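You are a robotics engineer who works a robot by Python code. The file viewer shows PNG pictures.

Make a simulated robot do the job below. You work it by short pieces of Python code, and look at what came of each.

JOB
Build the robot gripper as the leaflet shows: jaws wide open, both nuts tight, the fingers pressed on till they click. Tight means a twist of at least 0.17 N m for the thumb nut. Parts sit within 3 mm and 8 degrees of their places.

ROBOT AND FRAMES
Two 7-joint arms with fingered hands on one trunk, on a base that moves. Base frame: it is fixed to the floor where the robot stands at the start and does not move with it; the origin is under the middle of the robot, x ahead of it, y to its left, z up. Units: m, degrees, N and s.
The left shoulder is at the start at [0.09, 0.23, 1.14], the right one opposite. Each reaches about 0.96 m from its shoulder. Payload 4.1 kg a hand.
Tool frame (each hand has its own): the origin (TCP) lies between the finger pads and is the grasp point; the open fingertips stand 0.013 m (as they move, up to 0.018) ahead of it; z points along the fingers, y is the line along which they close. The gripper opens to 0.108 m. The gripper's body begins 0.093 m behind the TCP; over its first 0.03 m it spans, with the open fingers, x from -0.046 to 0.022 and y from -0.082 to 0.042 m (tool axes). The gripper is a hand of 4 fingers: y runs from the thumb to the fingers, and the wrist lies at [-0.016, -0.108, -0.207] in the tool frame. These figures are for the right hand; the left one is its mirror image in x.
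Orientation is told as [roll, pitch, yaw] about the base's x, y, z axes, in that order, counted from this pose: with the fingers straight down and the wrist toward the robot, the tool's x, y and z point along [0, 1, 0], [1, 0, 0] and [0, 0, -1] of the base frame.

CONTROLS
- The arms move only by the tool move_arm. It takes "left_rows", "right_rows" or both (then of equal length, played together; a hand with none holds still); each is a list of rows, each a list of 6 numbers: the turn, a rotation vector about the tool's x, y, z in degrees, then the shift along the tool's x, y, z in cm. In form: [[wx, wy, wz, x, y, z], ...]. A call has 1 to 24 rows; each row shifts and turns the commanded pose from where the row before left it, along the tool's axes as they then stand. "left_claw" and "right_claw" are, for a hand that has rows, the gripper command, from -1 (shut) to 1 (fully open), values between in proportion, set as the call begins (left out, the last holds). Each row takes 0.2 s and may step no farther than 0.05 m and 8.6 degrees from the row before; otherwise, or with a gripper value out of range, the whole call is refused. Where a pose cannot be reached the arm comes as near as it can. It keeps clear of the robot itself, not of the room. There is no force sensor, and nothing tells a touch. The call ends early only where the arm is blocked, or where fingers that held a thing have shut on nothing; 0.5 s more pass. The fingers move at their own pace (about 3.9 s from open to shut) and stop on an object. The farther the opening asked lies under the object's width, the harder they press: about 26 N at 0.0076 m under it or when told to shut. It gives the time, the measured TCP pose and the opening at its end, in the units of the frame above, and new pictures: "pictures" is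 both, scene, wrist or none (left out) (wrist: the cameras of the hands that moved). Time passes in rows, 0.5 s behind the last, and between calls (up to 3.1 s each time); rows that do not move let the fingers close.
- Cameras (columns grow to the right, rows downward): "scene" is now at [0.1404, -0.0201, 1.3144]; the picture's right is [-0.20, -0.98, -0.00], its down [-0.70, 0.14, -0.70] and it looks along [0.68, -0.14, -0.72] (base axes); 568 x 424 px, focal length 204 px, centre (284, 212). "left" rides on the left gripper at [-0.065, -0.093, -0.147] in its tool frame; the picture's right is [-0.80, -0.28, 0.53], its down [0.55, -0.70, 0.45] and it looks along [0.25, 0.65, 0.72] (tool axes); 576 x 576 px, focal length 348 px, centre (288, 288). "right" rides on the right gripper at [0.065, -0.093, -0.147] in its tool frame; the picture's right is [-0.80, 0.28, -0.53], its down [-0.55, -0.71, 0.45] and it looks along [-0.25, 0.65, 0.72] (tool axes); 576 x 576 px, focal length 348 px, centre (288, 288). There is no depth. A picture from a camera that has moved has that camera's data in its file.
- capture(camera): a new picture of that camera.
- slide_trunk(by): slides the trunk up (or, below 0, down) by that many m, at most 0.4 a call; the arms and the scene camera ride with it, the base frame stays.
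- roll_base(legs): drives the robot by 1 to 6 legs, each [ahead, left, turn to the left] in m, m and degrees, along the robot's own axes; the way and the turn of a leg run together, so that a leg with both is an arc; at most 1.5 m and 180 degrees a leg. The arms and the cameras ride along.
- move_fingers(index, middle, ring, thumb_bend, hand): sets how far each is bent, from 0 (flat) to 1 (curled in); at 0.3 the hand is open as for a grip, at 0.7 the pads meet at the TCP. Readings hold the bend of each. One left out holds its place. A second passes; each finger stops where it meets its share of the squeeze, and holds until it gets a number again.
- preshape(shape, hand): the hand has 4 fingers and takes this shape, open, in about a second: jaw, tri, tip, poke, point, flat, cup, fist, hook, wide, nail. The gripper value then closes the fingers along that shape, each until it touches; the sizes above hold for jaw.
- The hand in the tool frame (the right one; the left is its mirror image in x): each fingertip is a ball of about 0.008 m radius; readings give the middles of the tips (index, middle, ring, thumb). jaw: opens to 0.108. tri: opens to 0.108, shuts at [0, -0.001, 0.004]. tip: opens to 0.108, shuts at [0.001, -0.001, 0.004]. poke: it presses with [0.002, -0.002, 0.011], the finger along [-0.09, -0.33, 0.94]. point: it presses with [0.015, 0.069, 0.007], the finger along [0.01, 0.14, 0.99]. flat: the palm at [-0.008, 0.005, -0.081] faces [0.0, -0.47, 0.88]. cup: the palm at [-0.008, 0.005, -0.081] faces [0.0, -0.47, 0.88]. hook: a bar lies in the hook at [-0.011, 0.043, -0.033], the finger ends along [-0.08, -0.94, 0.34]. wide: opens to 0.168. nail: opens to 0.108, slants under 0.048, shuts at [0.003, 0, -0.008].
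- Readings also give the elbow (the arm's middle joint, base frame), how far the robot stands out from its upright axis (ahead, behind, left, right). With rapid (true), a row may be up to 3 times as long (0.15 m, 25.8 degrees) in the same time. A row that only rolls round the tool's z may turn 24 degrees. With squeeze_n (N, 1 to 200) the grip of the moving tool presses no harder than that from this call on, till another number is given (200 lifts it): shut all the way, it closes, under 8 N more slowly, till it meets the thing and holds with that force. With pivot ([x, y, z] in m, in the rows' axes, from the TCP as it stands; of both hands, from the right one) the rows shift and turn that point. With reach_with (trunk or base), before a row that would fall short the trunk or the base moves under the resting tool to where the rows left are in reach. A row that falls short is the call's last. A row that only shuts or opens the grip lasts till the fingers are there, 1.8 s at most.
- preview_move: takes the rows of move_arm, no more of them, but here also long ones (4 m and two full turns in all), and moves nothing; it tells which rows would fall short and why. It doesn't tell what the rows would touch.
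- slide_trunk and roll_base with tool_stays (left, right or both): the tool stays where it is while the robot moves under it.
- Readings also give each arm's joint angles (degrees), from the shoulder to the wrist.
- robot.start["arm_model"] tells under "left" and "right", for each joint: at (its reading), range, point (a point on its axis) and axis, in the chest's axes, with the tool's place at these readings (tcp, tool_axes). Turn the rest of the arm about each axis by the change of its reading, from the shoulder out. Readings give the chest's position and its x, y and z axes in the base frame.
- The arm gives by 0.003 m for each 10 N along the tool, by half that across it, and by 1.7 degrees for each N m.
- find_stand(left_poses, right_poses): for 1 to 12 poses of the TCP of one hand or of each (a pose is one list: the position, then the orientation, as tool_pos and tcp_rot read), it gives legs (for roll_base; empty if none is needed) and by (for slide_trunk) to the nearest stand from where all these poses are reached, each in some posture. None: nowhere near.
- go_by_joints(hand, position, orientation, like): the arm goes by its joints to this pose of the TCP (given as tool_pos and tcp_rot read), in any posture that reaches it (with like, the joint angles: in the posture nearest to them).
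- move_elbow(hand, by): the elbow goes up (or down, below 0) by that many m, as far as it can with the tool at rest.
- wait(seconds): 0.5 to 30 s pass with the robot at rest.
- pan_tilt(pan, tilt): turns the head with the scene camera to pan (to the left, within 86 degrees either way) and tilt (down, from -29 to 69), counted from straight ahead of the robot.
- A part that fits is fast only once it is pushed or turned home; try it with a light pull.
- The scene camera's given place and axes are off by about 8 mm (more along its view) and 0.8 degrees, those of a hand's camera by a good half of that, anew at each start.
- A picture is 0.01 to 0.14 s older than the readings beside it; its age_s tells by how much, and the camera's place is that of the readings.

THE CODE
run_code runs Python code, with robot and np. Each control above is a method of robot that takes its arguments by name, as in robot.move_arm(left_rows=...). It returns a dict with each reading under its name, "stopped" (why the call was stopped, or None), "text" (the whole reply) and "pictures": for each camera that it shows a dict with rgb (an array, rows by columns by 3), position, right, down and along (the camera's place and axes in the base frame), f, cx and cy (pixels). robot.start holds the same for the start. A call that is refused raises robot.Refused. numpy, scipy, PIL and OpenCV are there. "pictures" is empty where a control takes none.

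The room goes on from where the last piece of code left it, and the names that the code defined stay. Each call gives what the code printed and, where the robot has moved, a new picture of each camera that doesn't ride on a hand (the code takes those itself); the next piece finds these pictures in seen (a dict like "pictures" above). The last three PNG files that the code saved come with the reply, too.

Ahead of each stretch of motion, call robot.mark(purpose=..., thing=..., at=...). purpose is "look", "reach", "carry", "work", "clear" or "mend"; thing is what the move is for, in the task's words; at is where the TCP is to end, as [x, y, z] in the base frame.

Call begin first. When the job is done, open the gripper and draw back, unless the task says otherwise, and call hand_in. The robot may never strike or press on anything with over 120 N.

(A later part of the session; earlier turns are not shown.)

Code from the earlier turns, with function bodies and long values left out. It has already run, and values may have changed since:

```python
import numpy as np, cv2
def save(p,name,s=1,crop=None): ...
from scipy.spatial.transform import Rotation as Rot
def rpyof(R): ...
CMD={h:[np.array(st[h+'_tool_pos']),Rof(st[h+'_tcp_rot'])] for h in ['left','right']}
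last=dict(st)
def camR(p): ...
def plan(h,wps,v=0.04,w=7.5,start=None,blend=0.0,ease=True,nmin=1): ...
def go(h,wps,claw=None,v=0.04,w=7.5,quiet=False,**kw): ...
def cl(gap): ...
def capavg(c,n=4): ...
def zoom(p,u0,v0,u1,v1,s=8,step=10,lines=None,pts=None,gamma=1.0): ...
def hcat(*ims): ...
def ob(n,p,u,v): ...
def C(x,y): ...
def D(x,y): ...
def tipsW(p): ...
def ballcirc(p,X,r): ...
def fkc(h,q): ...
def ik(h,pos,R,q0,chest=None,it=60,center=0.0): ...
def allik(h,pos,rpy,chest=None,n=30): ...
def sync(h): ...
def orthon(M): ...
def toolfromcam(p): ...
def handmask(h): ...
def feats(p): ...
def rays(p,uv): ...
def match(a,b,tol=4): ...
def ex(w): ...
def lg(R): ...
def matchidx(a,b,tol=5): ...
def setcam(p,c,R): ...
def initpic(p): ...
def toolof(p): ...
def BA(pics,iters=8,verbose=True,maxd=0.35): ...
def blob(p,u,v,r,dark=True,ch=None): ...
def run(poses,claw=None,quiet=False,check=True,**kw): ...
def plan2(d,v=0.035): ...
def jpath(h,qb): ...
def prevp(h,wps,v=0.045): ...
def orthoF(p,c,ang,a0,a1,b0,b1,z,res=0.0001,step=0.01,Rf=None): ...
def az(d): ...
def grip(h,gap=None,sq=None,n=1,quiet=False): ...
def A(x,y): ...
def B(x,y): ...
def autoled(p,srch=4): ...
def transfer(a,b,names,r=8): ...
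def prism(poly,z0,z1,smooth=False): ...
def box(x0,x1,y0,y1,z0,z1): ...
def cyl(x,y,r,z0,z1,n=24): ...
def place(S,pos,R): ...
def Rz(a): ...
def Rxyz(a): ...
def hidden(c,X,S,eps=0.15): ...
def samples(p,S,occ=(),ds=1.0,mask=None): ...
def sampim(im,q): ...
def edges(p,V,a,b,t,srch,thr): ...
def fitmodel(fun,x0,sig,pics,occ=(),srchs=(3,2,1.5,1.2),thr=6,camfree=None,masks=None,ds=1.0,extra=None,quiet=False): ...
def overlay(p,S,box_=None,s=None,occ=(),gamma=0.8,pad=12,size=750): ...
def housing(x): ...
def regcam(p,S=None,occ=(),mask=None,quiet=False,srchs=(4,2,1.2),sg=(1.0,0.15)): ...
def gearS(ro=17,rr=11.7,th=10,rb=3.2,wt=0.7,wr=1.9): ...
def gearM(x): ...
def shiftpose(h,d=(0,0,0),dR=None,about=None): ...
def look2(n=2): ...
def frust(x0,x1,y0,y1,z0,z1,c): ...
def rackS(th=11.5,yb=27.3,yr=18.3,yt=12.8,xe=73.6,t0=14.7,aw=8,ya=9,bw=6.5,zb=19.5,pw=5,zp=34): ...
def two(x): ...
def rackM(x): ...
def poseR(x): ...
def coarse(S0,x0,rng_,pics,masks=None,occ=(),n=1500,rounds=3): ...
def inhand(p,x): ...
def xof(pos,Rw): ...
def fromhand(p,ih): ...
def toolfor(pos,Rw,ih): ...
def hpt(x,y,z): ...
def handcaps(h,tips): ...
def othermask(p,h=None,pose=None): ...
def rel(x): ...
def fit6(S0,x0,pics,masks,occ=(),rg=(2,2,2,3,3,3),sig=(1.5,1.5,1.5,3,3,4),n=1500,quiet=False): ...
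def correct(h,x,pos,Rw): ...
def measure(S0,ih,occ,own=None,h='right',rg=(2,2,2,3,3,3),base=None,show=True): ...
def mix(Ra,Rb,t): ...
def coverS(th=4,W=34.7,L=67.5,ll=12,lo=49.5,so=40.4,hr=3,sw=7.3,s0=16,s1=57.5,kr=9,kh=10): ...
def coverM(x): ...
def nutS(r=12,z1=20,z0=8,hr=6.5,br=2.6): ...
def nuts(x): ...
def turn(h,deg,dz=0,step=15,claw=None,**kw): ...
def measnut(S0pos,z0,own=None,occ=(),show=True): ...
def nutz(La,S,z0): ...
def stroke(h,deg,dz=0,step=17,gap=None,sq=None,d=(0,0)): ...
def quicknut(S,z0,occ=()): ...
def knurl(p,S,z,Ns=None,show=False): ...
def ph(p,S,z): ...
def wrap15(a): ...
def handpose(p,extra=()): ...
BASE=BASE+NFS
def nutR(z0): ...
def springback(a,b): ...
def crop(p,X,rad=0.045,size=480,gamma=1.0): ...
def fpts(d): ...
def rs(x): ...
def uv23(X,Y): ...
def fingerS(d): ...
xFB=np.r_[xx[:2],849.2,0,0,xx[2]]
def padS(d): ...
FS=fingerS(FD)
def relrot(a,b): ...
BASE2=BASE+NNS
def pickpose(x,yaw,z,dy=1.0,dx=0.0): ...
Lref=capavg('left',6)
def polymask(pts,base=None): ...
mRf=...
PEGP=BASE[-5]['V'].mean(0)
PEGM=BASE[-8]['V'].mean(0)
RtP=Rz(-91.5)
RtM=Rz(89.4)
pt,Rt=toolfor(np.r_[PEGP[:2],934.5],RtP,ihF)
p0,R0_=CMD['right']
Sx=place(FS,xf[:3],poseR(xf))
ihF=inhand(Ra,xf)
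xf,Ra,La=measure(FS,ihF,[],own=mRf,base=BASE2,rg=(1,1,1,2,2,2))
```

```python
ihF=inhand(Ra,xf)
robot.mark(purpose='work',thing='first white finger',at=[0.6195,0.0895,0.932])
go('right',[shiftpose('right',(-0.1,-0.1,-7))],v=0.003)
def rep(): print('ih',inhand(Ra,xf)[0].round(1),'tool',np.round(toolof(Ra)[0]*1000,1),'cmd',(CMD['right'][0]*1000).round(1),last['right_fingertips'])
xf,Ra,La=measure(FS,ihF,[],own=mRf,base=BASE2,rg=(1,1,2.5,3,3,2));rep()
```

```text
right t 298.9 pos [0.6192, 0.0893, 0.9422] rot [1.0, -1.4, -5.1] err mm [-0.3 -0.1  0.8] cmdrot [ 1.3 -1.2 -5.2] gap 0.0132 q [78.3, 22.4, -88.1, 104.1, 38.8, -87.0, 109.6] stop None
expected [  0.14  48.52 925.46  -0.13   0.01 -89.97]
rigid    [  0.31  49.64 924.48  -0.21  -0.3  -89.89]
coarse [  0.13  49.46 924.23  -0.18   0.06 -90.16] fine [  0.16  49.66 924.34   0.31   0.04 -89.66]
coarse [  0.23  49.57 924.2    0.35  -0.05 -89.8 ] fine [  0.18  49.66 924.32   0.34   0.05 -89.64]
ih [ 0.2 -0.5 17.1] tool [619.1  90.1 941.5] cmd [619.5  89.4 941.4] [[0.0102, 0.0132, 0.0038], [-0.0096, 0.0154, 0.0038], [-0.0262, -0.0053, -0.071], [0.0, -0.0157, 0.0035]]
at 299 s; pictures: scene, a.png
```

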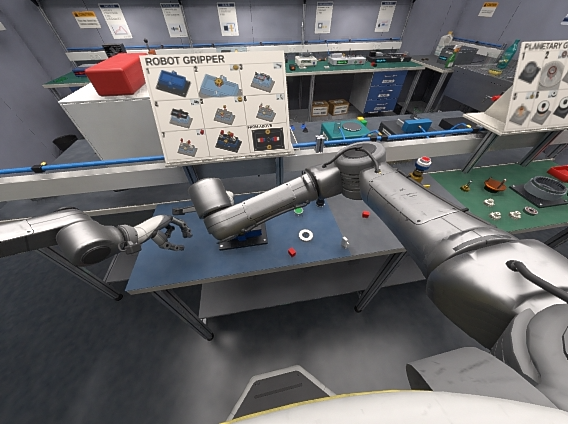

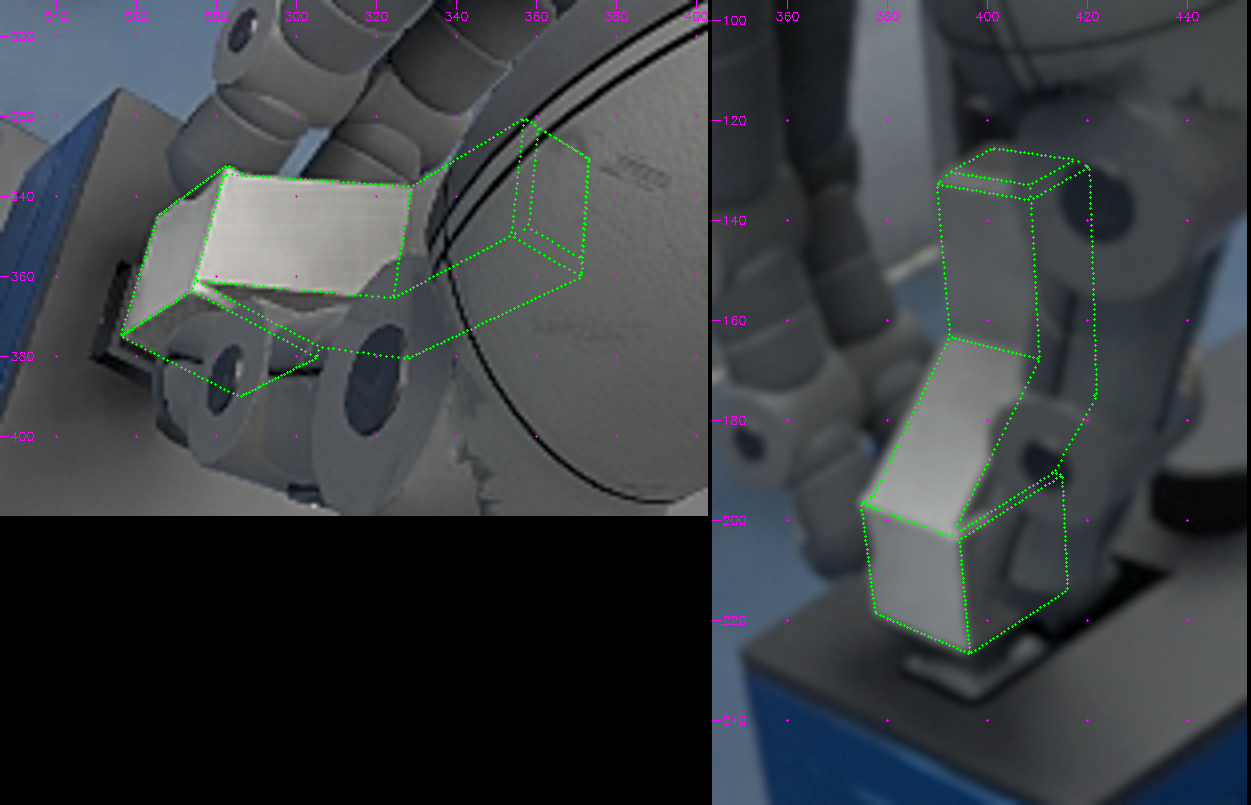

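```python
ihF=inhand(Ra,xf)
go('right',[shiftpose('right',(0,0,-12.5))],v=0.003,claw=-1,squeeze_n=26)
xf,Ra,La=measure(FS,ihF,[],own=mRf,base=BASE2,rg=(1,1,3,3,3,2));rep();Lp1=La
```

```text
right t 300.6 pos [0.6182, 0.0884, 0.9329] rot [1.1, -1.1, -5.3] err mm [-1.3 -1.   4. ] cmdrot [ 1.3 -1.2 -5.2] gap 0.0108 q [77.4, 21.9, -88.5, 103.2, 38.0, -86.5, 109.6] stop None
expected [ -1.04  48.4  915.94   0.54   0.64 -89.95]
rigid    [  0.05  49.35 915.12   0.42   0.25 -89.85]
coarse [  0.3   49.26 915.65  -0.86  -0.44 -90.79] fine [  0.43  49.47 915.57  -0.22  -0.52 -89.97]
coarse [  0.16  49.37 915.55  -0.34   0.12 -90.46] fine [  0.33  49.51 915.64  -0.17  -0.37 -90.02]
ih [ 0.4 -0.2 16.6] tool [619.   89.7 932.3] cmd [619.5  89.4 928.9] [[0.0111, 0.0136, 0.0045], [-0.0094, 0.0135, 0.0039], [-0.0272, -0.004, -0.0707], [-0.0007, -0.0147, 0.0027]]
at 301 s; pictures: scene, a.png
```

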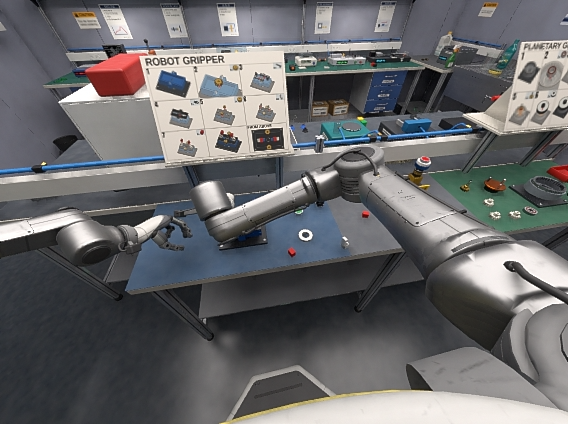

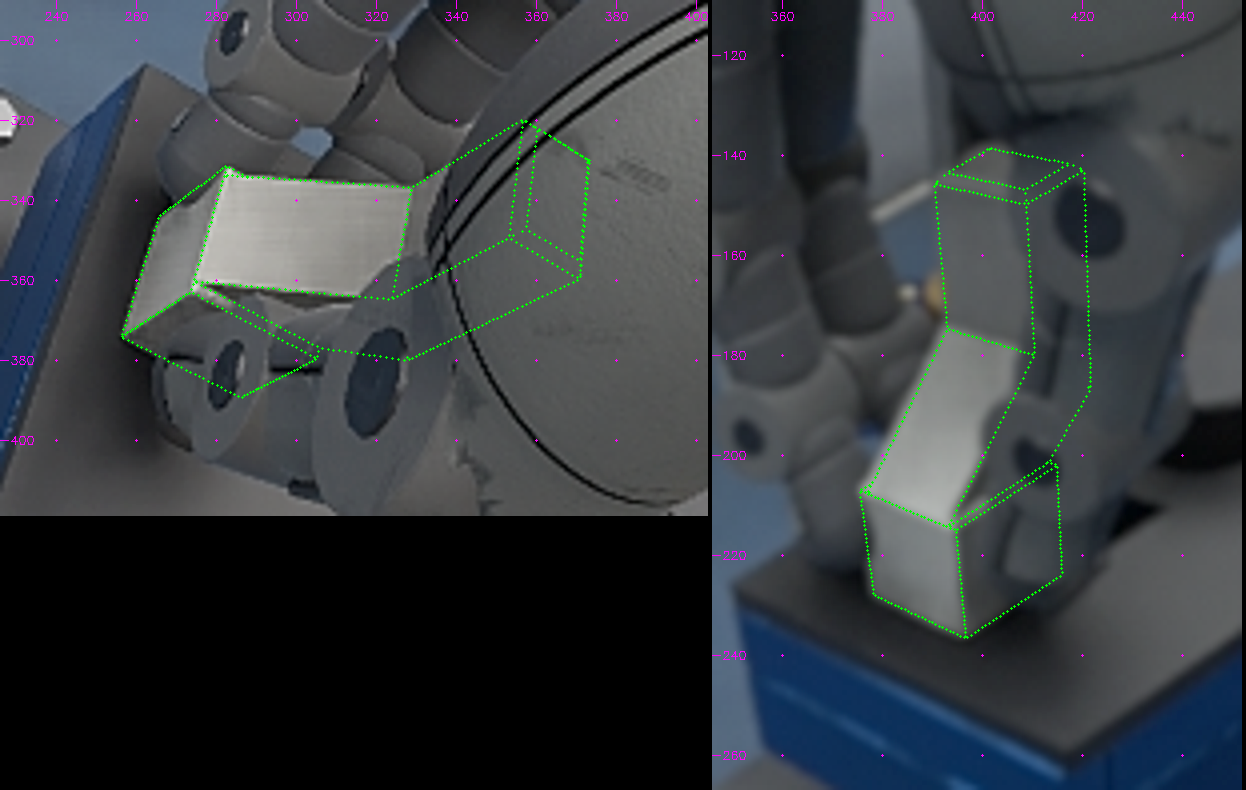

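```python
ihF=inhand(Ra,xf)
go('right',[shiftpose('right',(0,0,-3.5))],v=0.002)
xf,Ra,La=measure(FS,ihF,[],own=mRf,base=BASE2,rg=(1,1,2,2,2,2));rep();Lp2=La;ihF=inhand(Ra,xf)
go('right',[shiftpose('right',(0,0,9.2))],v=0.003)
xf,Ra,La=measure(FS,ihF,[],own=mRf,base=BASE2,rg=(1,1,2,2,2,2));rep();Lp3=La
save(hcat(*[zoom(p,360,130,440,250,8) for p in (Lp1,Lp2,Lp3)]),'b')
```

```text
right t 301.5 pos [0.6182, 0.0888, 0.9324] rot [1.2, -1.2, -5.2] err mm [-1.3 -0.6  7. ] cmdrot [ 1.3 -1.2 -5.2] gap 0.0111 q [77.3, 21.9, -88.5, 103.0, 37.8, -86.3, 109.5] stop None
expected [ -0.59  49.06 915.96   0.05  -0.14 -90.  ]
rigid    [  0.36  49.94 915.24  -0.09  -0.47 -89.92]
coarse [ -0.06  49.49 916.16  -1.28  -0.25 -90.55] fine [  0.16  49.64 915.87  -0.23  -0.26 -90.14]
coarse [ -0.23  49.59 915.89  -0.4    0.41 -90.88] fine [  0.2   49.6  915.75  -0.15  -0.16 -90.17]
ih [ 0.  -0.3 16.1] tool [619.   90.2 931.9] cmd [619.5  89.4 925.4] [[0.01, 0.0128, 0.004], [-0.0094, 0.0135, 0.0039], [-0.0272, -0.004, -0.0707], [-0.0007, -0.0147, 0.0027]]
right t 303.0 pos [0.6168, 0.0894, 0.9345] rot [0.9, -1.1, -5.1] err mm [-2.7  0.  -0.1] cmdrot [ 1.3 -1.2 -5.2] gap 0.011 q [77.5, 22.0, -88.1, 103.5, 38.3, -86.8, 109.4] stop None
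expected [ -1.35  48.28 918.65  -0.26   0.37 -90.19]
rigid    [ -0.16  49.7  917.58  -0.3    0.02 -90.12]
coarse [ -0.42  50.09 916.43   0.37   0.83 -90.21] fine [  0.04  50.07 916.19   0.41   0.11 -89.47]
coarse [  0.29  49.76 915.88   0.01  -0.05 -89.92] fine [  0.31  49.96 915.91   0.44  -0.1  -89.29]
ih [ 0.3  0.1 17.8] tool [618.7  90.3 933.7] cmd [619.5  89.4 934.6] [[0.01, 0.0128, 0.004], [-0.0094, 0.0135, 0.0039], [-0.0272, -0.004, -0.0707], [-0.0007, -0.0147, 0.0027]]
at 303 s; pictures: scene, a.png, b.png
```

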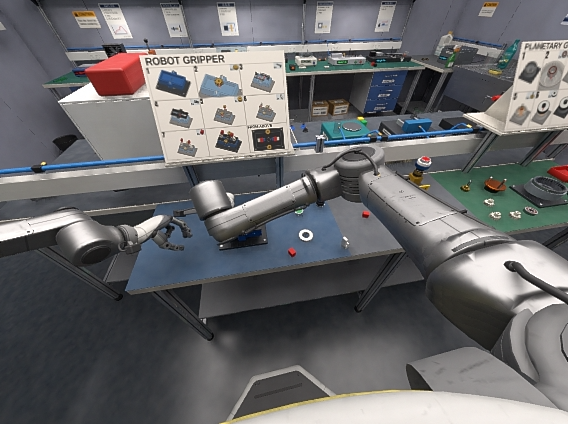

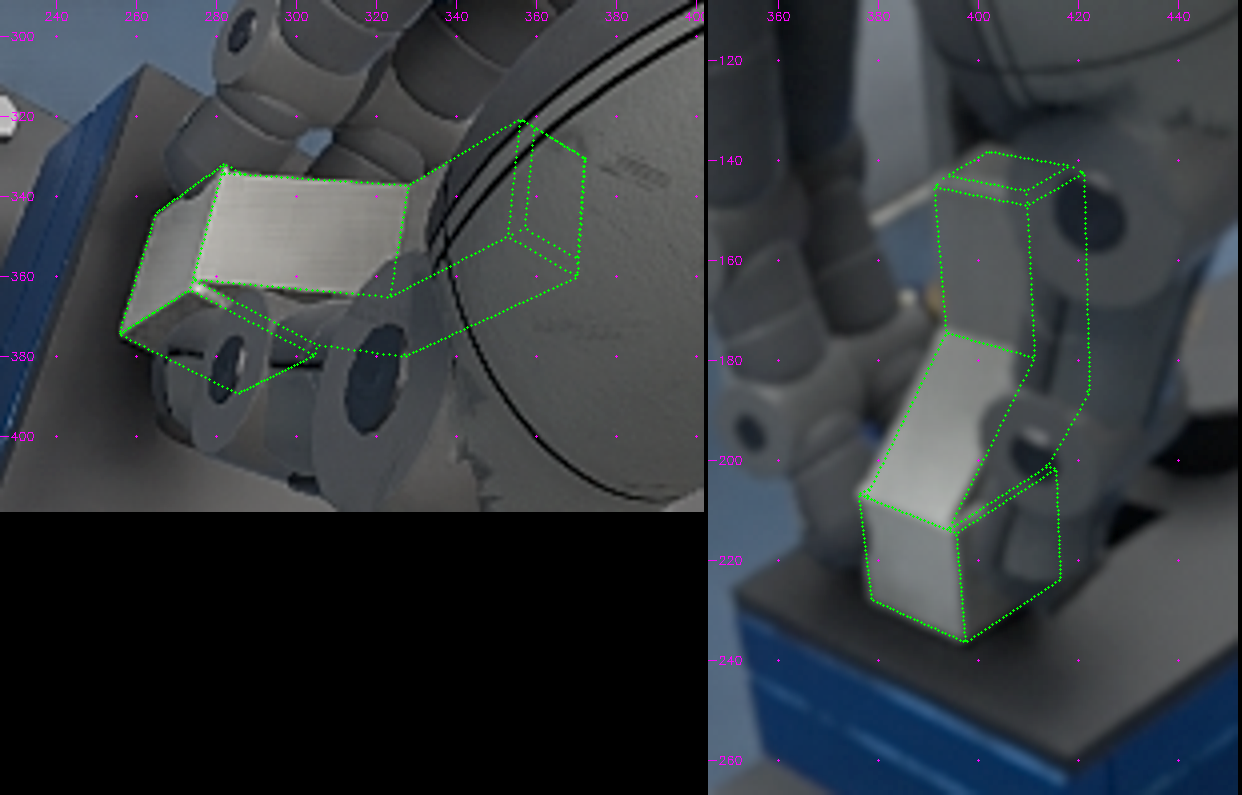

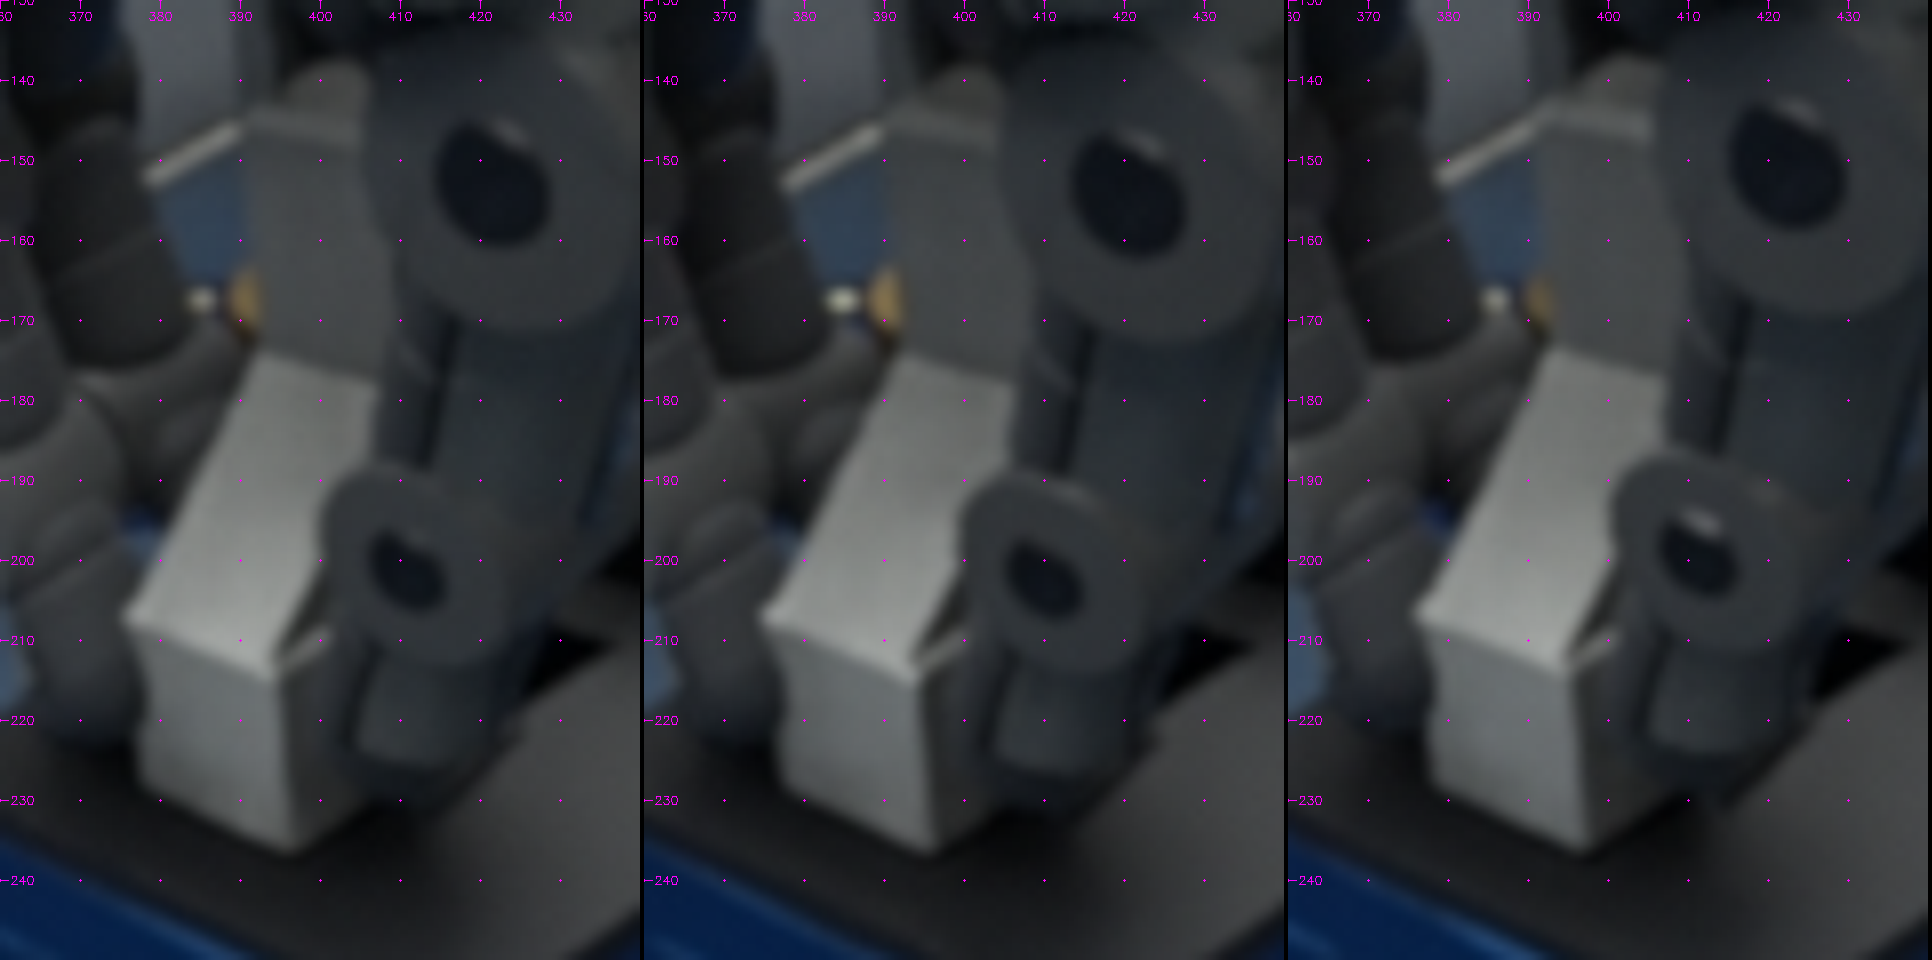

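```python
ihF=inhand(Ra,xf)
go('right',[shiftpose('right',(0,0,2.0))],v=0.002)
xf,Ra,La=measure(FS,ihF,[],own=mRf,base=BASE2,rg=(1,1,2,2,2,2),show=False);rep();Lp4=La
save(hcat(*[zoom(p,360,130,440,250,7) for p in (Lp2,Lp4)]),'b')
```

```text
right t 303.7 pos [0.6177, 0.0882, 0.937] rot [0.9, -1.1, -5.1] err mm [-1.8 -1.2  0.4] cmdrot [ 1.3 -1.2 -5.2] gap 0.0106 q [77.5, 22.1, -88.1, 103.7, 38.3, -86.9, 109.4] stop None
expected [ -1.25  47.73 918.56   0.43   0.24 -89.38]
rigid    [ -0.02  48.72 917.71   0.6   -0.   -89.21]
coarse [  0.95  48.05 915.31   1.09   0.23 -89.83] fine [  1.08  47.89 915.29   0.75  -0.01 -88.91]
coarse [  1.82  47.55 914.19   1.06  -0.03 -89.49] fine [  1.49  47.81 914.99   0.92  -0.43 -88.5 ]
ih [-0.6  1.6 20.5] tool [618.4  89.  935.5] cmd [619.5  89.4 936.6] [[0.01, 0.0128, 0.004], [-0.0094, 0.0135, 0.0039], [-0.0272, -0.004, -0.0707], [-0.0007, -0.0147, 0.0027]]
at 304 s; pictures: scene, b.png
```

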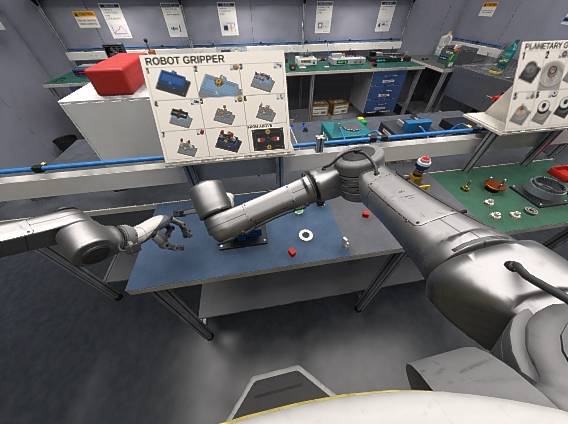

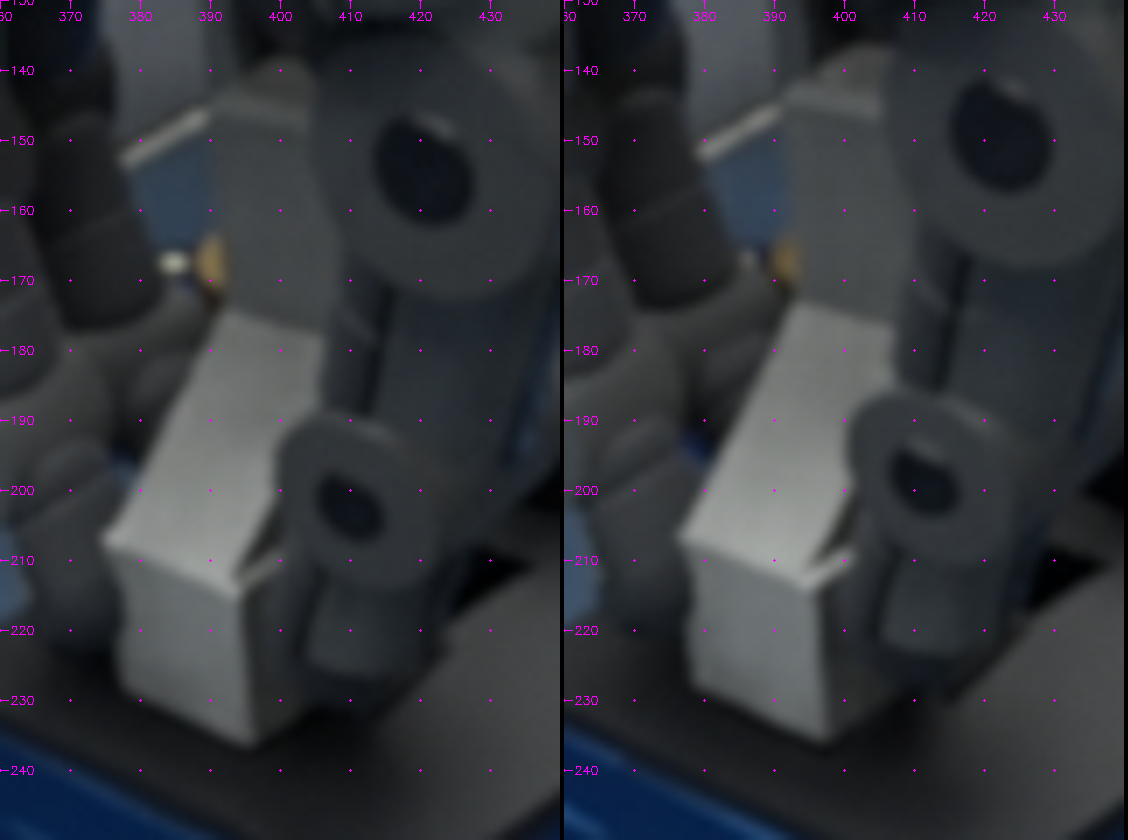

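```python
robot.mark(purpose='clear',thing='first white finger',at=[0.619,0.089,0.995])
grip('right',0.032,quiet=True)
Ra,La=look2(3);RrelA,LrelA=Ra,La
yB=xFB[5]-90
pB,RB=pickpose(xFB,yB,880)
p0,R0_=CMD['right']
wp=[(np.r_[p0[:2],0.995],R0_,0.025),(np.r_[p0[0]-0.008,p0[1]-0.03,1.005],[0,0,-2]),(np.r_[pB[0]+0.008,pB[1]+0.03,0.95],[0,0,22]),(np.r_[pB[:2],0.928],RB),(pB,RB,0.02)]
ps=plan('right',wp);print(len(ps))
robot.mark(purpose='reach',thing='second white finger',at=[round(float(v),4) for v in pickpose(xFB,yB,866)[0]])
run({'right':ps},{'right':None})
print(last['right_elbow'],last['right_fingertips'])
Ra=capavg('right',3);initpic(Ra);La=capavg('left',6)
xF1=np.r_[PEGP[:2],915.8,0,0,-91.5];F1=place(FS,xF1[:3],poseR(xF1))
regcam(La,S=BASE2,occ=F1,mask=handmask('left'))
save(hcat(cv2.resize(Ra['rgb'],(800,800)),overlay(Ra,place(FS,xFB[:3],poseR(xFB)),size=800,pad=50)),'a')
save(hcat(overlay(La,F1,box_=[345,120,520,270],size=1100)),'b')
```

```text
17
right t 309.7 pos [0.4947, -0.3061, 0.8808] rot [-0.1, 0.1, 23.6] err mm [-2.  -0.6  0.8] cmdrot [ 0.   0.  23.4] gap 0.0322 q [48.5, 85.5, -90.7, 130.9, 13.9, -35.5, 74.8] stop None
[0.2104, -0.601, 1.2506] [[0.0087, 0.0227, 0.0047], [-0.0087, 0.0244, 0.0043], [-0.027, -0.0076, -0.0603], [-0.0008, -0.0241, 0.0031]]
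fit n [1840] med 0.26 x [0.] sd [0.]
  cam 159 [-0.55  0.37  0.27] [-0.16 -0.08  0.03]
at 310 s; pictures: scene, a.png, b.png
```

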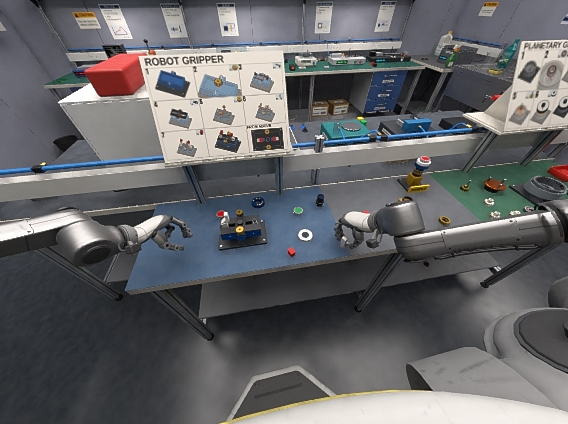

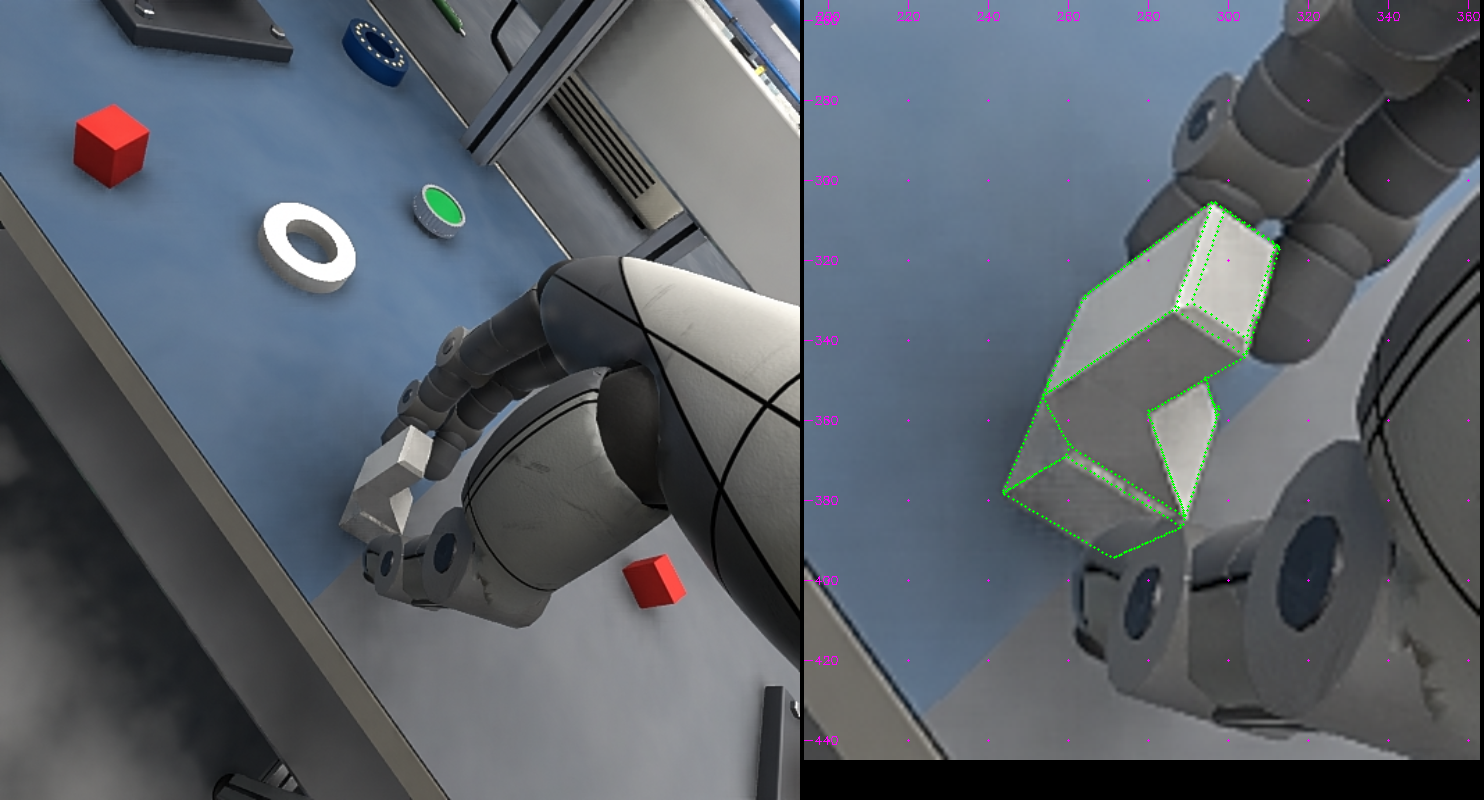

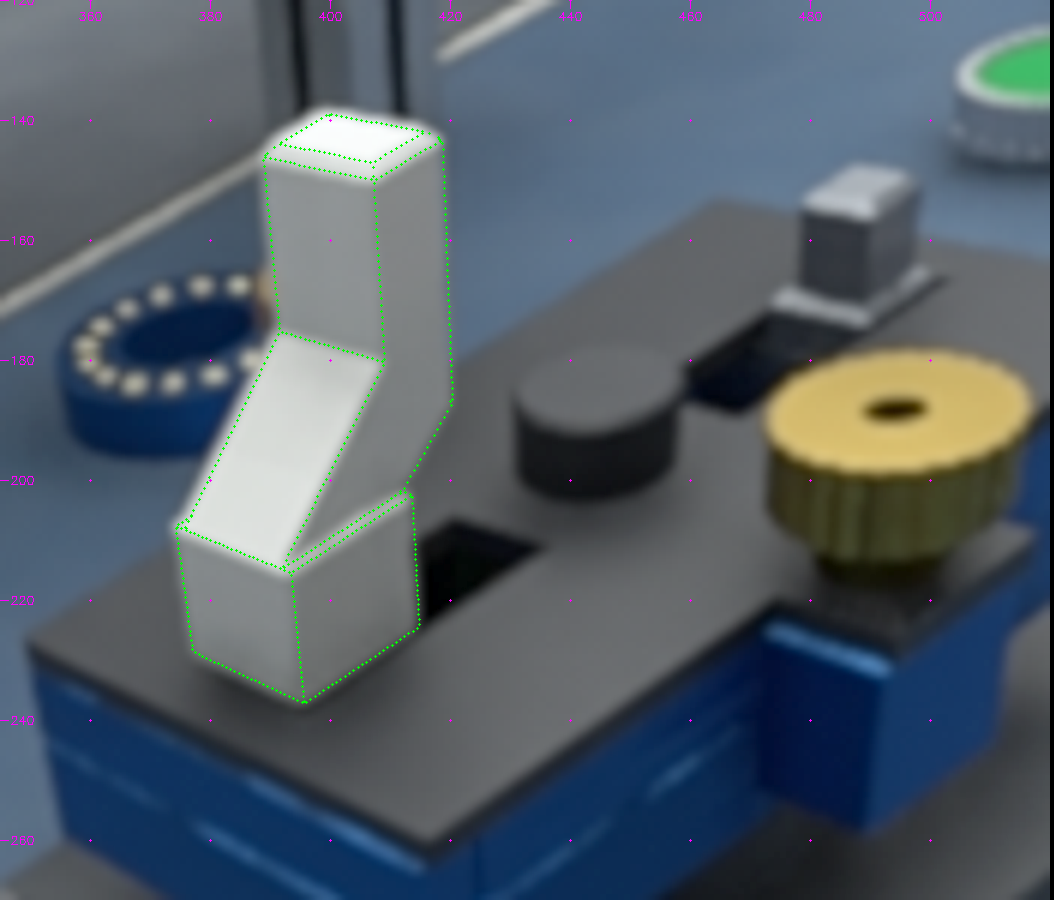

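```python
LF1=La;RhB=Ra
S=place(FS,xFB[:3],poseR(xFB));print(inhand(Ra,xFB)[0])
mRg=mRf.copy();cv2.fillPoly(mRg,[np.array([(240,335),(300,275),(330,285),(330,340),(240,380)],np.int32)],255)
m_=polymask([(260,390),(275,384),(292,386),(292,420),(260,420)],np.full((576,576),255,np.uint8))
regcam(Ra,S=S,mask=m_,sg=(0.7,0.1),srchs=(2,1.5,1.2));ih=inhand(Ra,xFB);print(ih[0])
d=CMD['right'][1]@(ih[0]-np.array([0.2,-1,17.0]));print(d)
assert np.abs(d[:2]).max()<2.5 and -16.5<d[2]<-12
go('right',[shiftpose('right',d)],v=0.007)
grip('right',sq=16)
Ra=capavg('right',4);initpic(Ra)
x=fit6(FS,xFB,[Ra],[mRg],rg=(1.5,1.5,1,4,4,4),sig=(1,1,0.5,4,4,4),quiet=True);print(x.round(2));ihF=inhand(Ra,x);print(ihF)
save(hcat(cv2.resize(Ra['rgb'],(800,800)),overlay(Ra,place(FS,x[:3],poseR(x)),size=900,pad=50)),'a')
```

```text
[ 0.5113  0.8863 31.4173]
fit n [310] med 0.13 x [0.] sd [0.]
  cam 158 [ 0.52  0.09 -0.27] [0.01 0.   0.  ]
[ 0.6298  0.3341 31.1648]
[  1.0539   0.9241 -14.1648]
right t 310.9 pos [0.4983, -0.3059, 0.8666] rot [-0.1, 0.2, 23.6] err mm [ 0.5 -1.3  0.8] cmdrot [ 0.   0.  23.4] gap 0.0322 q [46.7, 83.8, -90.2, 129.1, 12.1, -35.2, 75.5] stop None
right t 312.6 pos [0.4984, -0.3057, 0.8669] rot [-0.2, 0.1, 23.6] err mm [ 0.6 -1.1  1.1] cmdrot [ 0.   0.  23.4] gap 0.0143 q [46.8, 83.9, -90.2, 129.1, 12.1, -35.2, 75.5] stop None
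[[0.0092, 0.0139, 0.0049], [-0.0104, 0.0139, 0.0039], [-0.0272, -0.0084, -0.0659], [-0.0007, -0.0153, 0.0023]] [0.65, 0.65, 0.99, 0.64]
[ 497.31 -305.08  849.85   -0.84    1.66  113.88]
(array([ 1.0167, -0.0965, 16.3921]), array([[ 1.    , -0.0043, -0.0015],
       [-0.0042, -0.9995,  0.0318],
       [-0.0017, -0.0318, -0.9995]]))
at 313 s; pictures: scene, a.png
```

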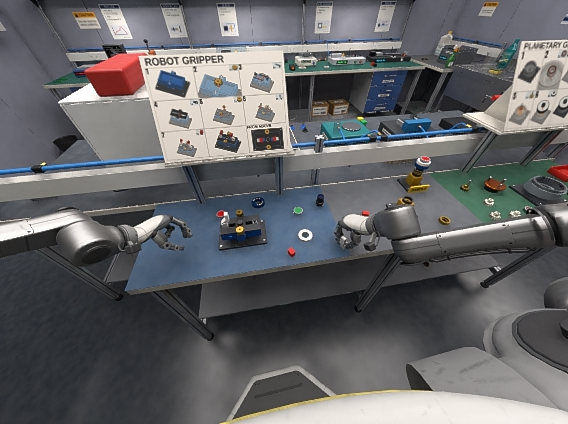

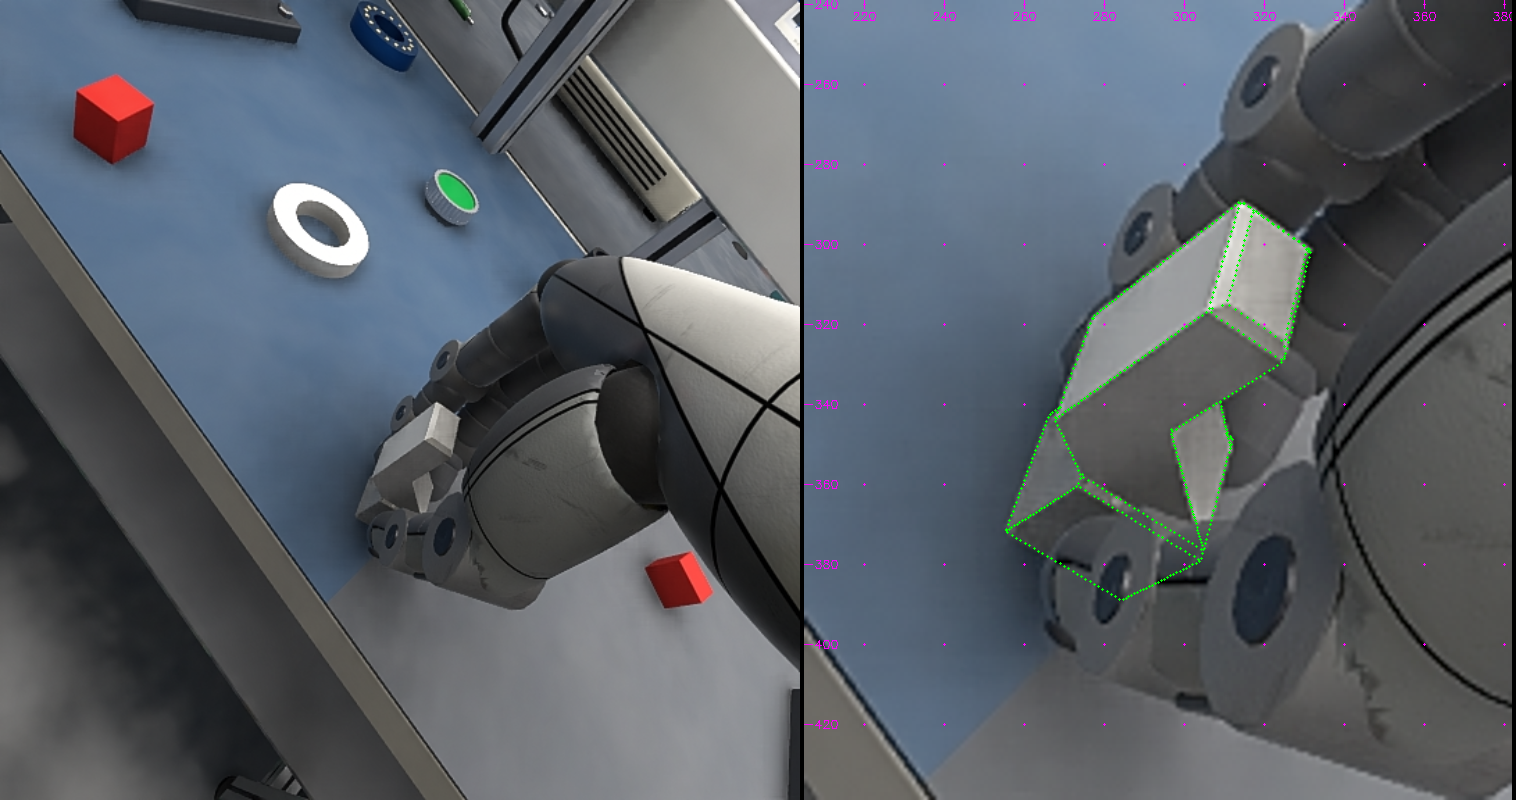

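```python
RpickB=Ra;BASE3=BASE2+F1
pt,Rt=toolfor(np.r_[PEGM[:2],934],RtM,ihF);print(pt,rpyof(Rt))
p0,R0_=CMD['right']
robot.mark(purpose='carry',thing='second white finger',at=[round(float(v),4) for v in pt-[0,0,0.018]])
go('right',[(p0+[0,0,0.022],R0_,0.012),(np.r_[0.52,-0.26,0.93],[0,0,19]),(np.r_[0.595,-0.07,0.968],[0,0,3]),(np.r_[pt[0]-0.002,pt[1]-0.008,0.968],Rt),(pt,Rt,0.012)])
xf,Ra,La=measure(FS,ihF,[],own=mRg,base=BASE3,rg=(2,2,2,5,5,5));rep();print(last['right_elbow'],rel(np.r_[PEGM,0,0,89.4]))
Sx=place(FS,xf[:3],poseR(xf))
save(hcat(overlay(Ra,BASE3,box_=[200,300,340,440],occ=Sx,size=900),overlay(La,BASE3,box_=[440,100,540,200],occ=Sx,size=900)),'b')
```

```text
[ 0.6156 -0.0104  0.9504] [-0.0877 -1.8209 -0.8417]
right t 316.5 pos [0.6135, -0.0119, 0.9519] rot [-0.3, -1.8, -0.8] err mm [-2.1 -1.5  1.5] cmdrot [-0.1 -1.8 -0.8] gap 0.0147 q [73.5, 37.3, -86.8, 116.6, 34.3, -84.4, 102.7] stop None
expected [ -1.7  -52.21 935.15  -0.21   0.04  91.37]
rigid    [ -0.13 -50.9  933.1    0.22  -0.08  91.59]
coarse [ -0.42 -50.72 933.08   0.77   0.05  92.45] fine [ -0.59 -50.62 933.15   0.83   0.02  92.32]
coarse [ -0.49 -50.69 933.2    0.72   0.09  92.5 ] fine [ -0.59 -50.62 933.15   0.83   0.01  92.3 ]
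ih [ 1.3 -0.5 16.3] tool [615.1 -11.  949.5] cmd [615.6 -10.4 950.4] [[0.0092, 0.0139, 0.0049], [-0.0086, 0.014, 0.0042], [-0.0266, -0.0043, -0.0708], [-0.0003, -0.0165, 0.0037]]
[0.4481, -0.3624, 1.1985] [  0.32 -50.3  922.48   0.     0.    91.26]
at 316 s; pictures: scene, a.png, b.png
```

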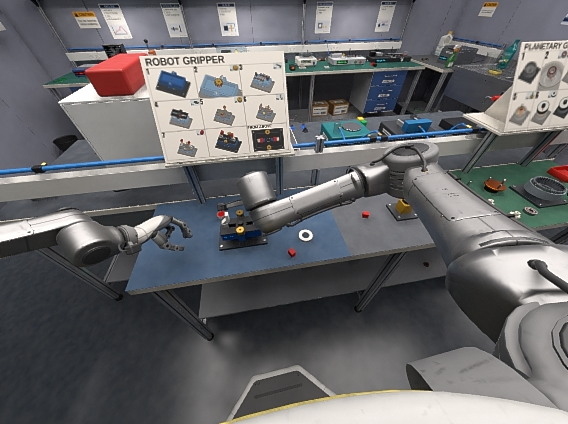

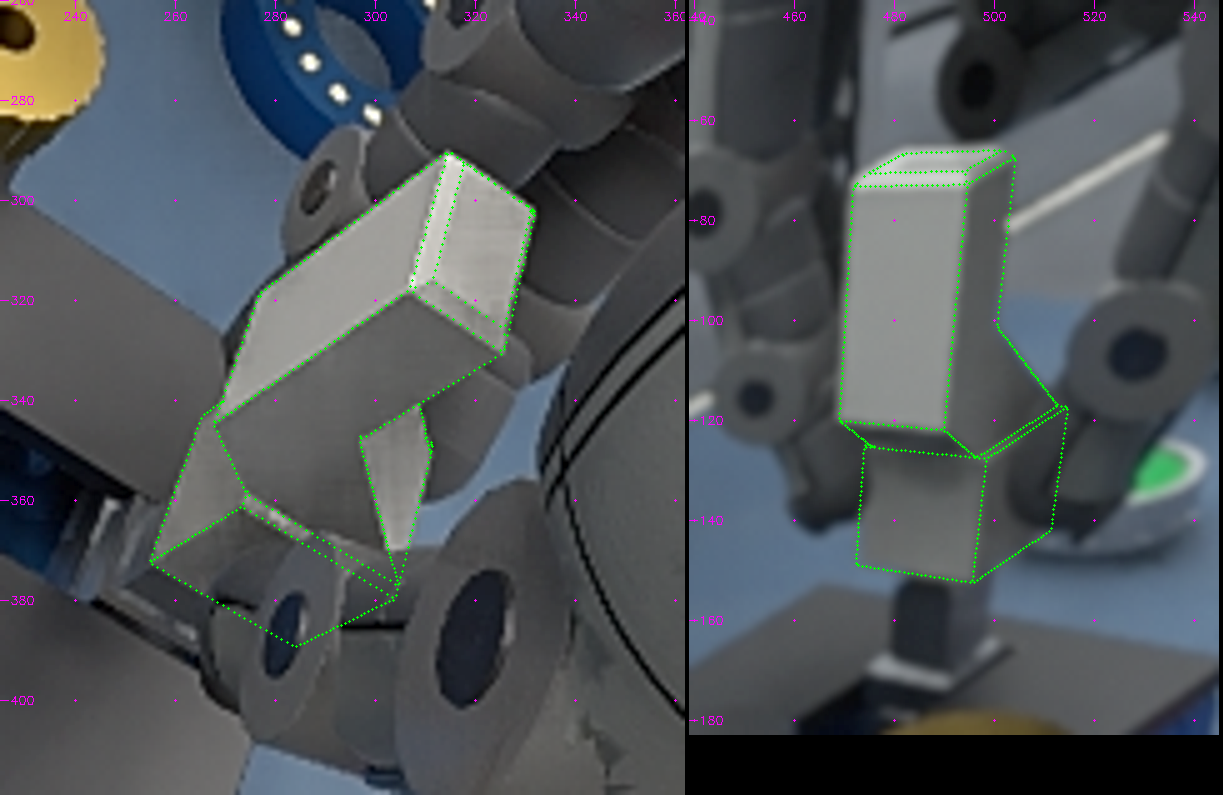

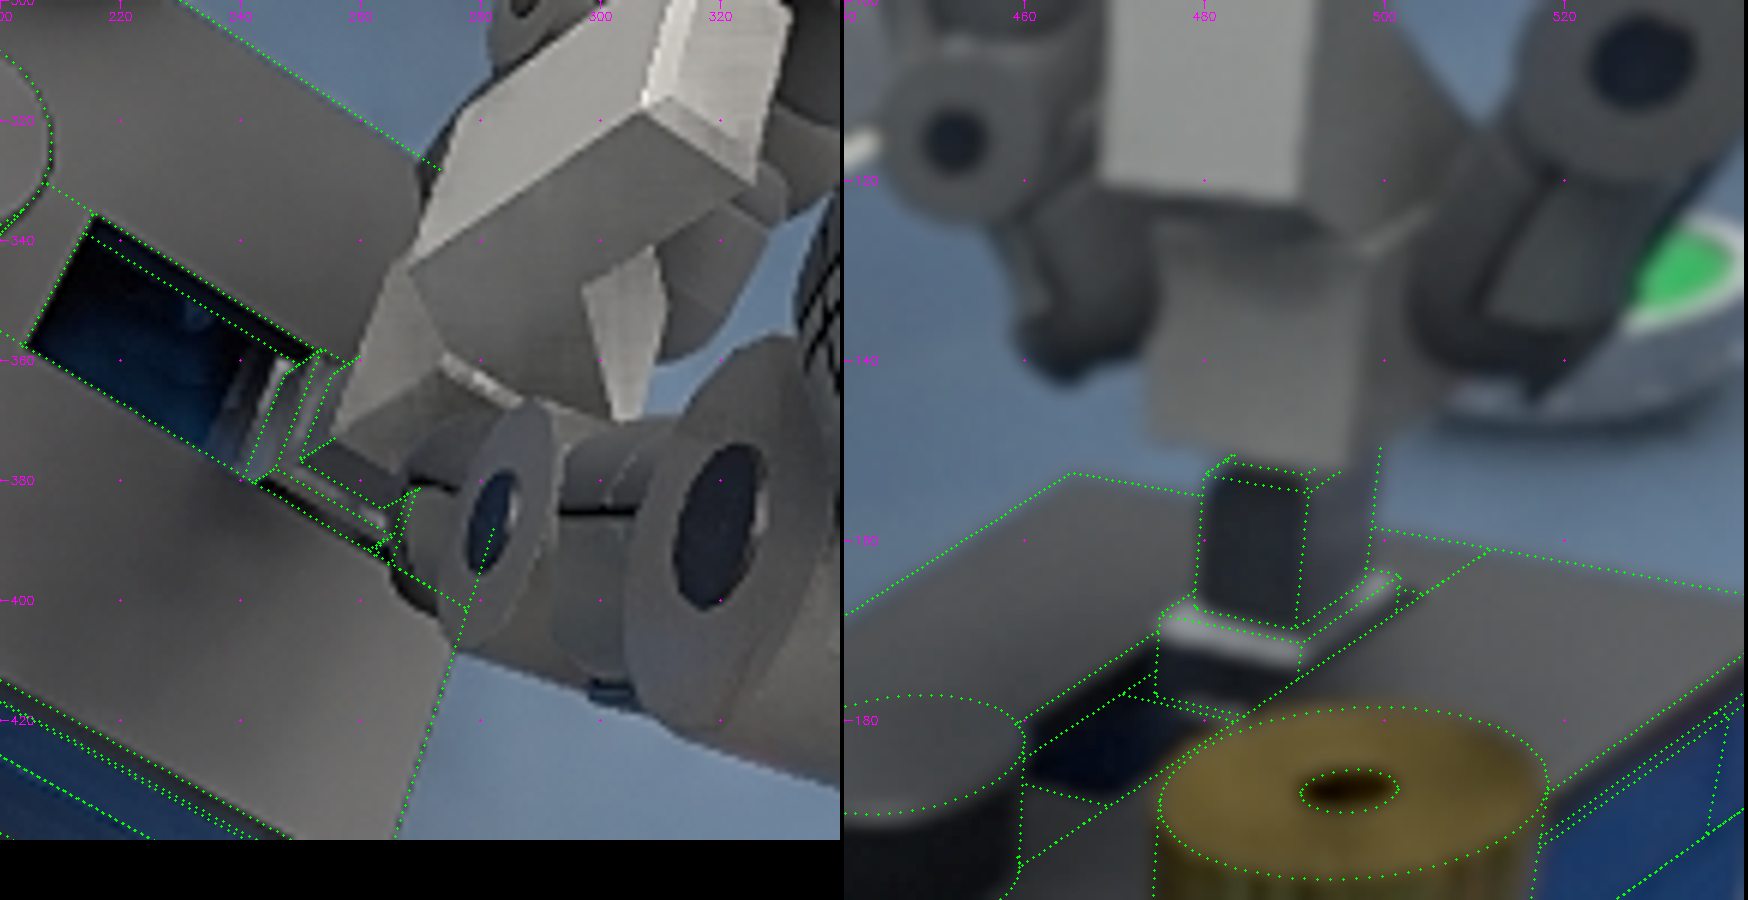

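```python
ihF=inhand(Ra,xf)
pc,Rc=correct('right',xf,np.r_[PEGM[0],PEGM[1]+0.15,931],Rz(89.6))
robot.mark(purpose='work',thing='second white finger',at=[round(float(v),4) for v in pc-[0,0,0.015]])
go('right',[(pc,Rc,0.0015),(pc-[0,0,0.007],Rc)],v=0.003)
xf,Ra,La=measure(FS,ihF,[],own=mRg,base=BASE3,rg=(1,1,2.5,3,3,2));rep()
```

```text
right t 318.0 pos [0.6145, -0.0108, 0.9413] rot [-0.8, -1.6, -1.5] err mm [-2.  -1.2  0. ] cmdrot [-0.9 -1.8 -1.7] gap 0.0148 q [73.0, 36.3, -87.2, 115.4, 34.0, -85.0, 103.0] stop None
expected [ -1.41 -50.83 925.07  -0.15   0.34  91.32]
rigid    [  0.19 -49.88 923.76   0.29   0.14  91.49]
coarse [  0.1  -50.05 923.83  -0.18   0.26  91.2 ] fine [  0.07 -50.06 923.8   -0.16   0.36  91.26]
coarse [  0.07 -50.09 923.77  -0.2    0.34  91.19] fine [  0.07 -50.06 923.8   -0.16   0.37  91.27]
ih [ 1.1 -0.7 16.3] tool [616.  -10.1 940.1] cmd [616.5  -9.6 941.3] [[0.0092, 0.0139, 0.0049], [-0.0086, 0.014, 0.0042], [-0.0266, -0.0043, -0.0708], [-0.0003, -0.0165, 0.0037]]
at 318 s; pictures: scene, a.png
```

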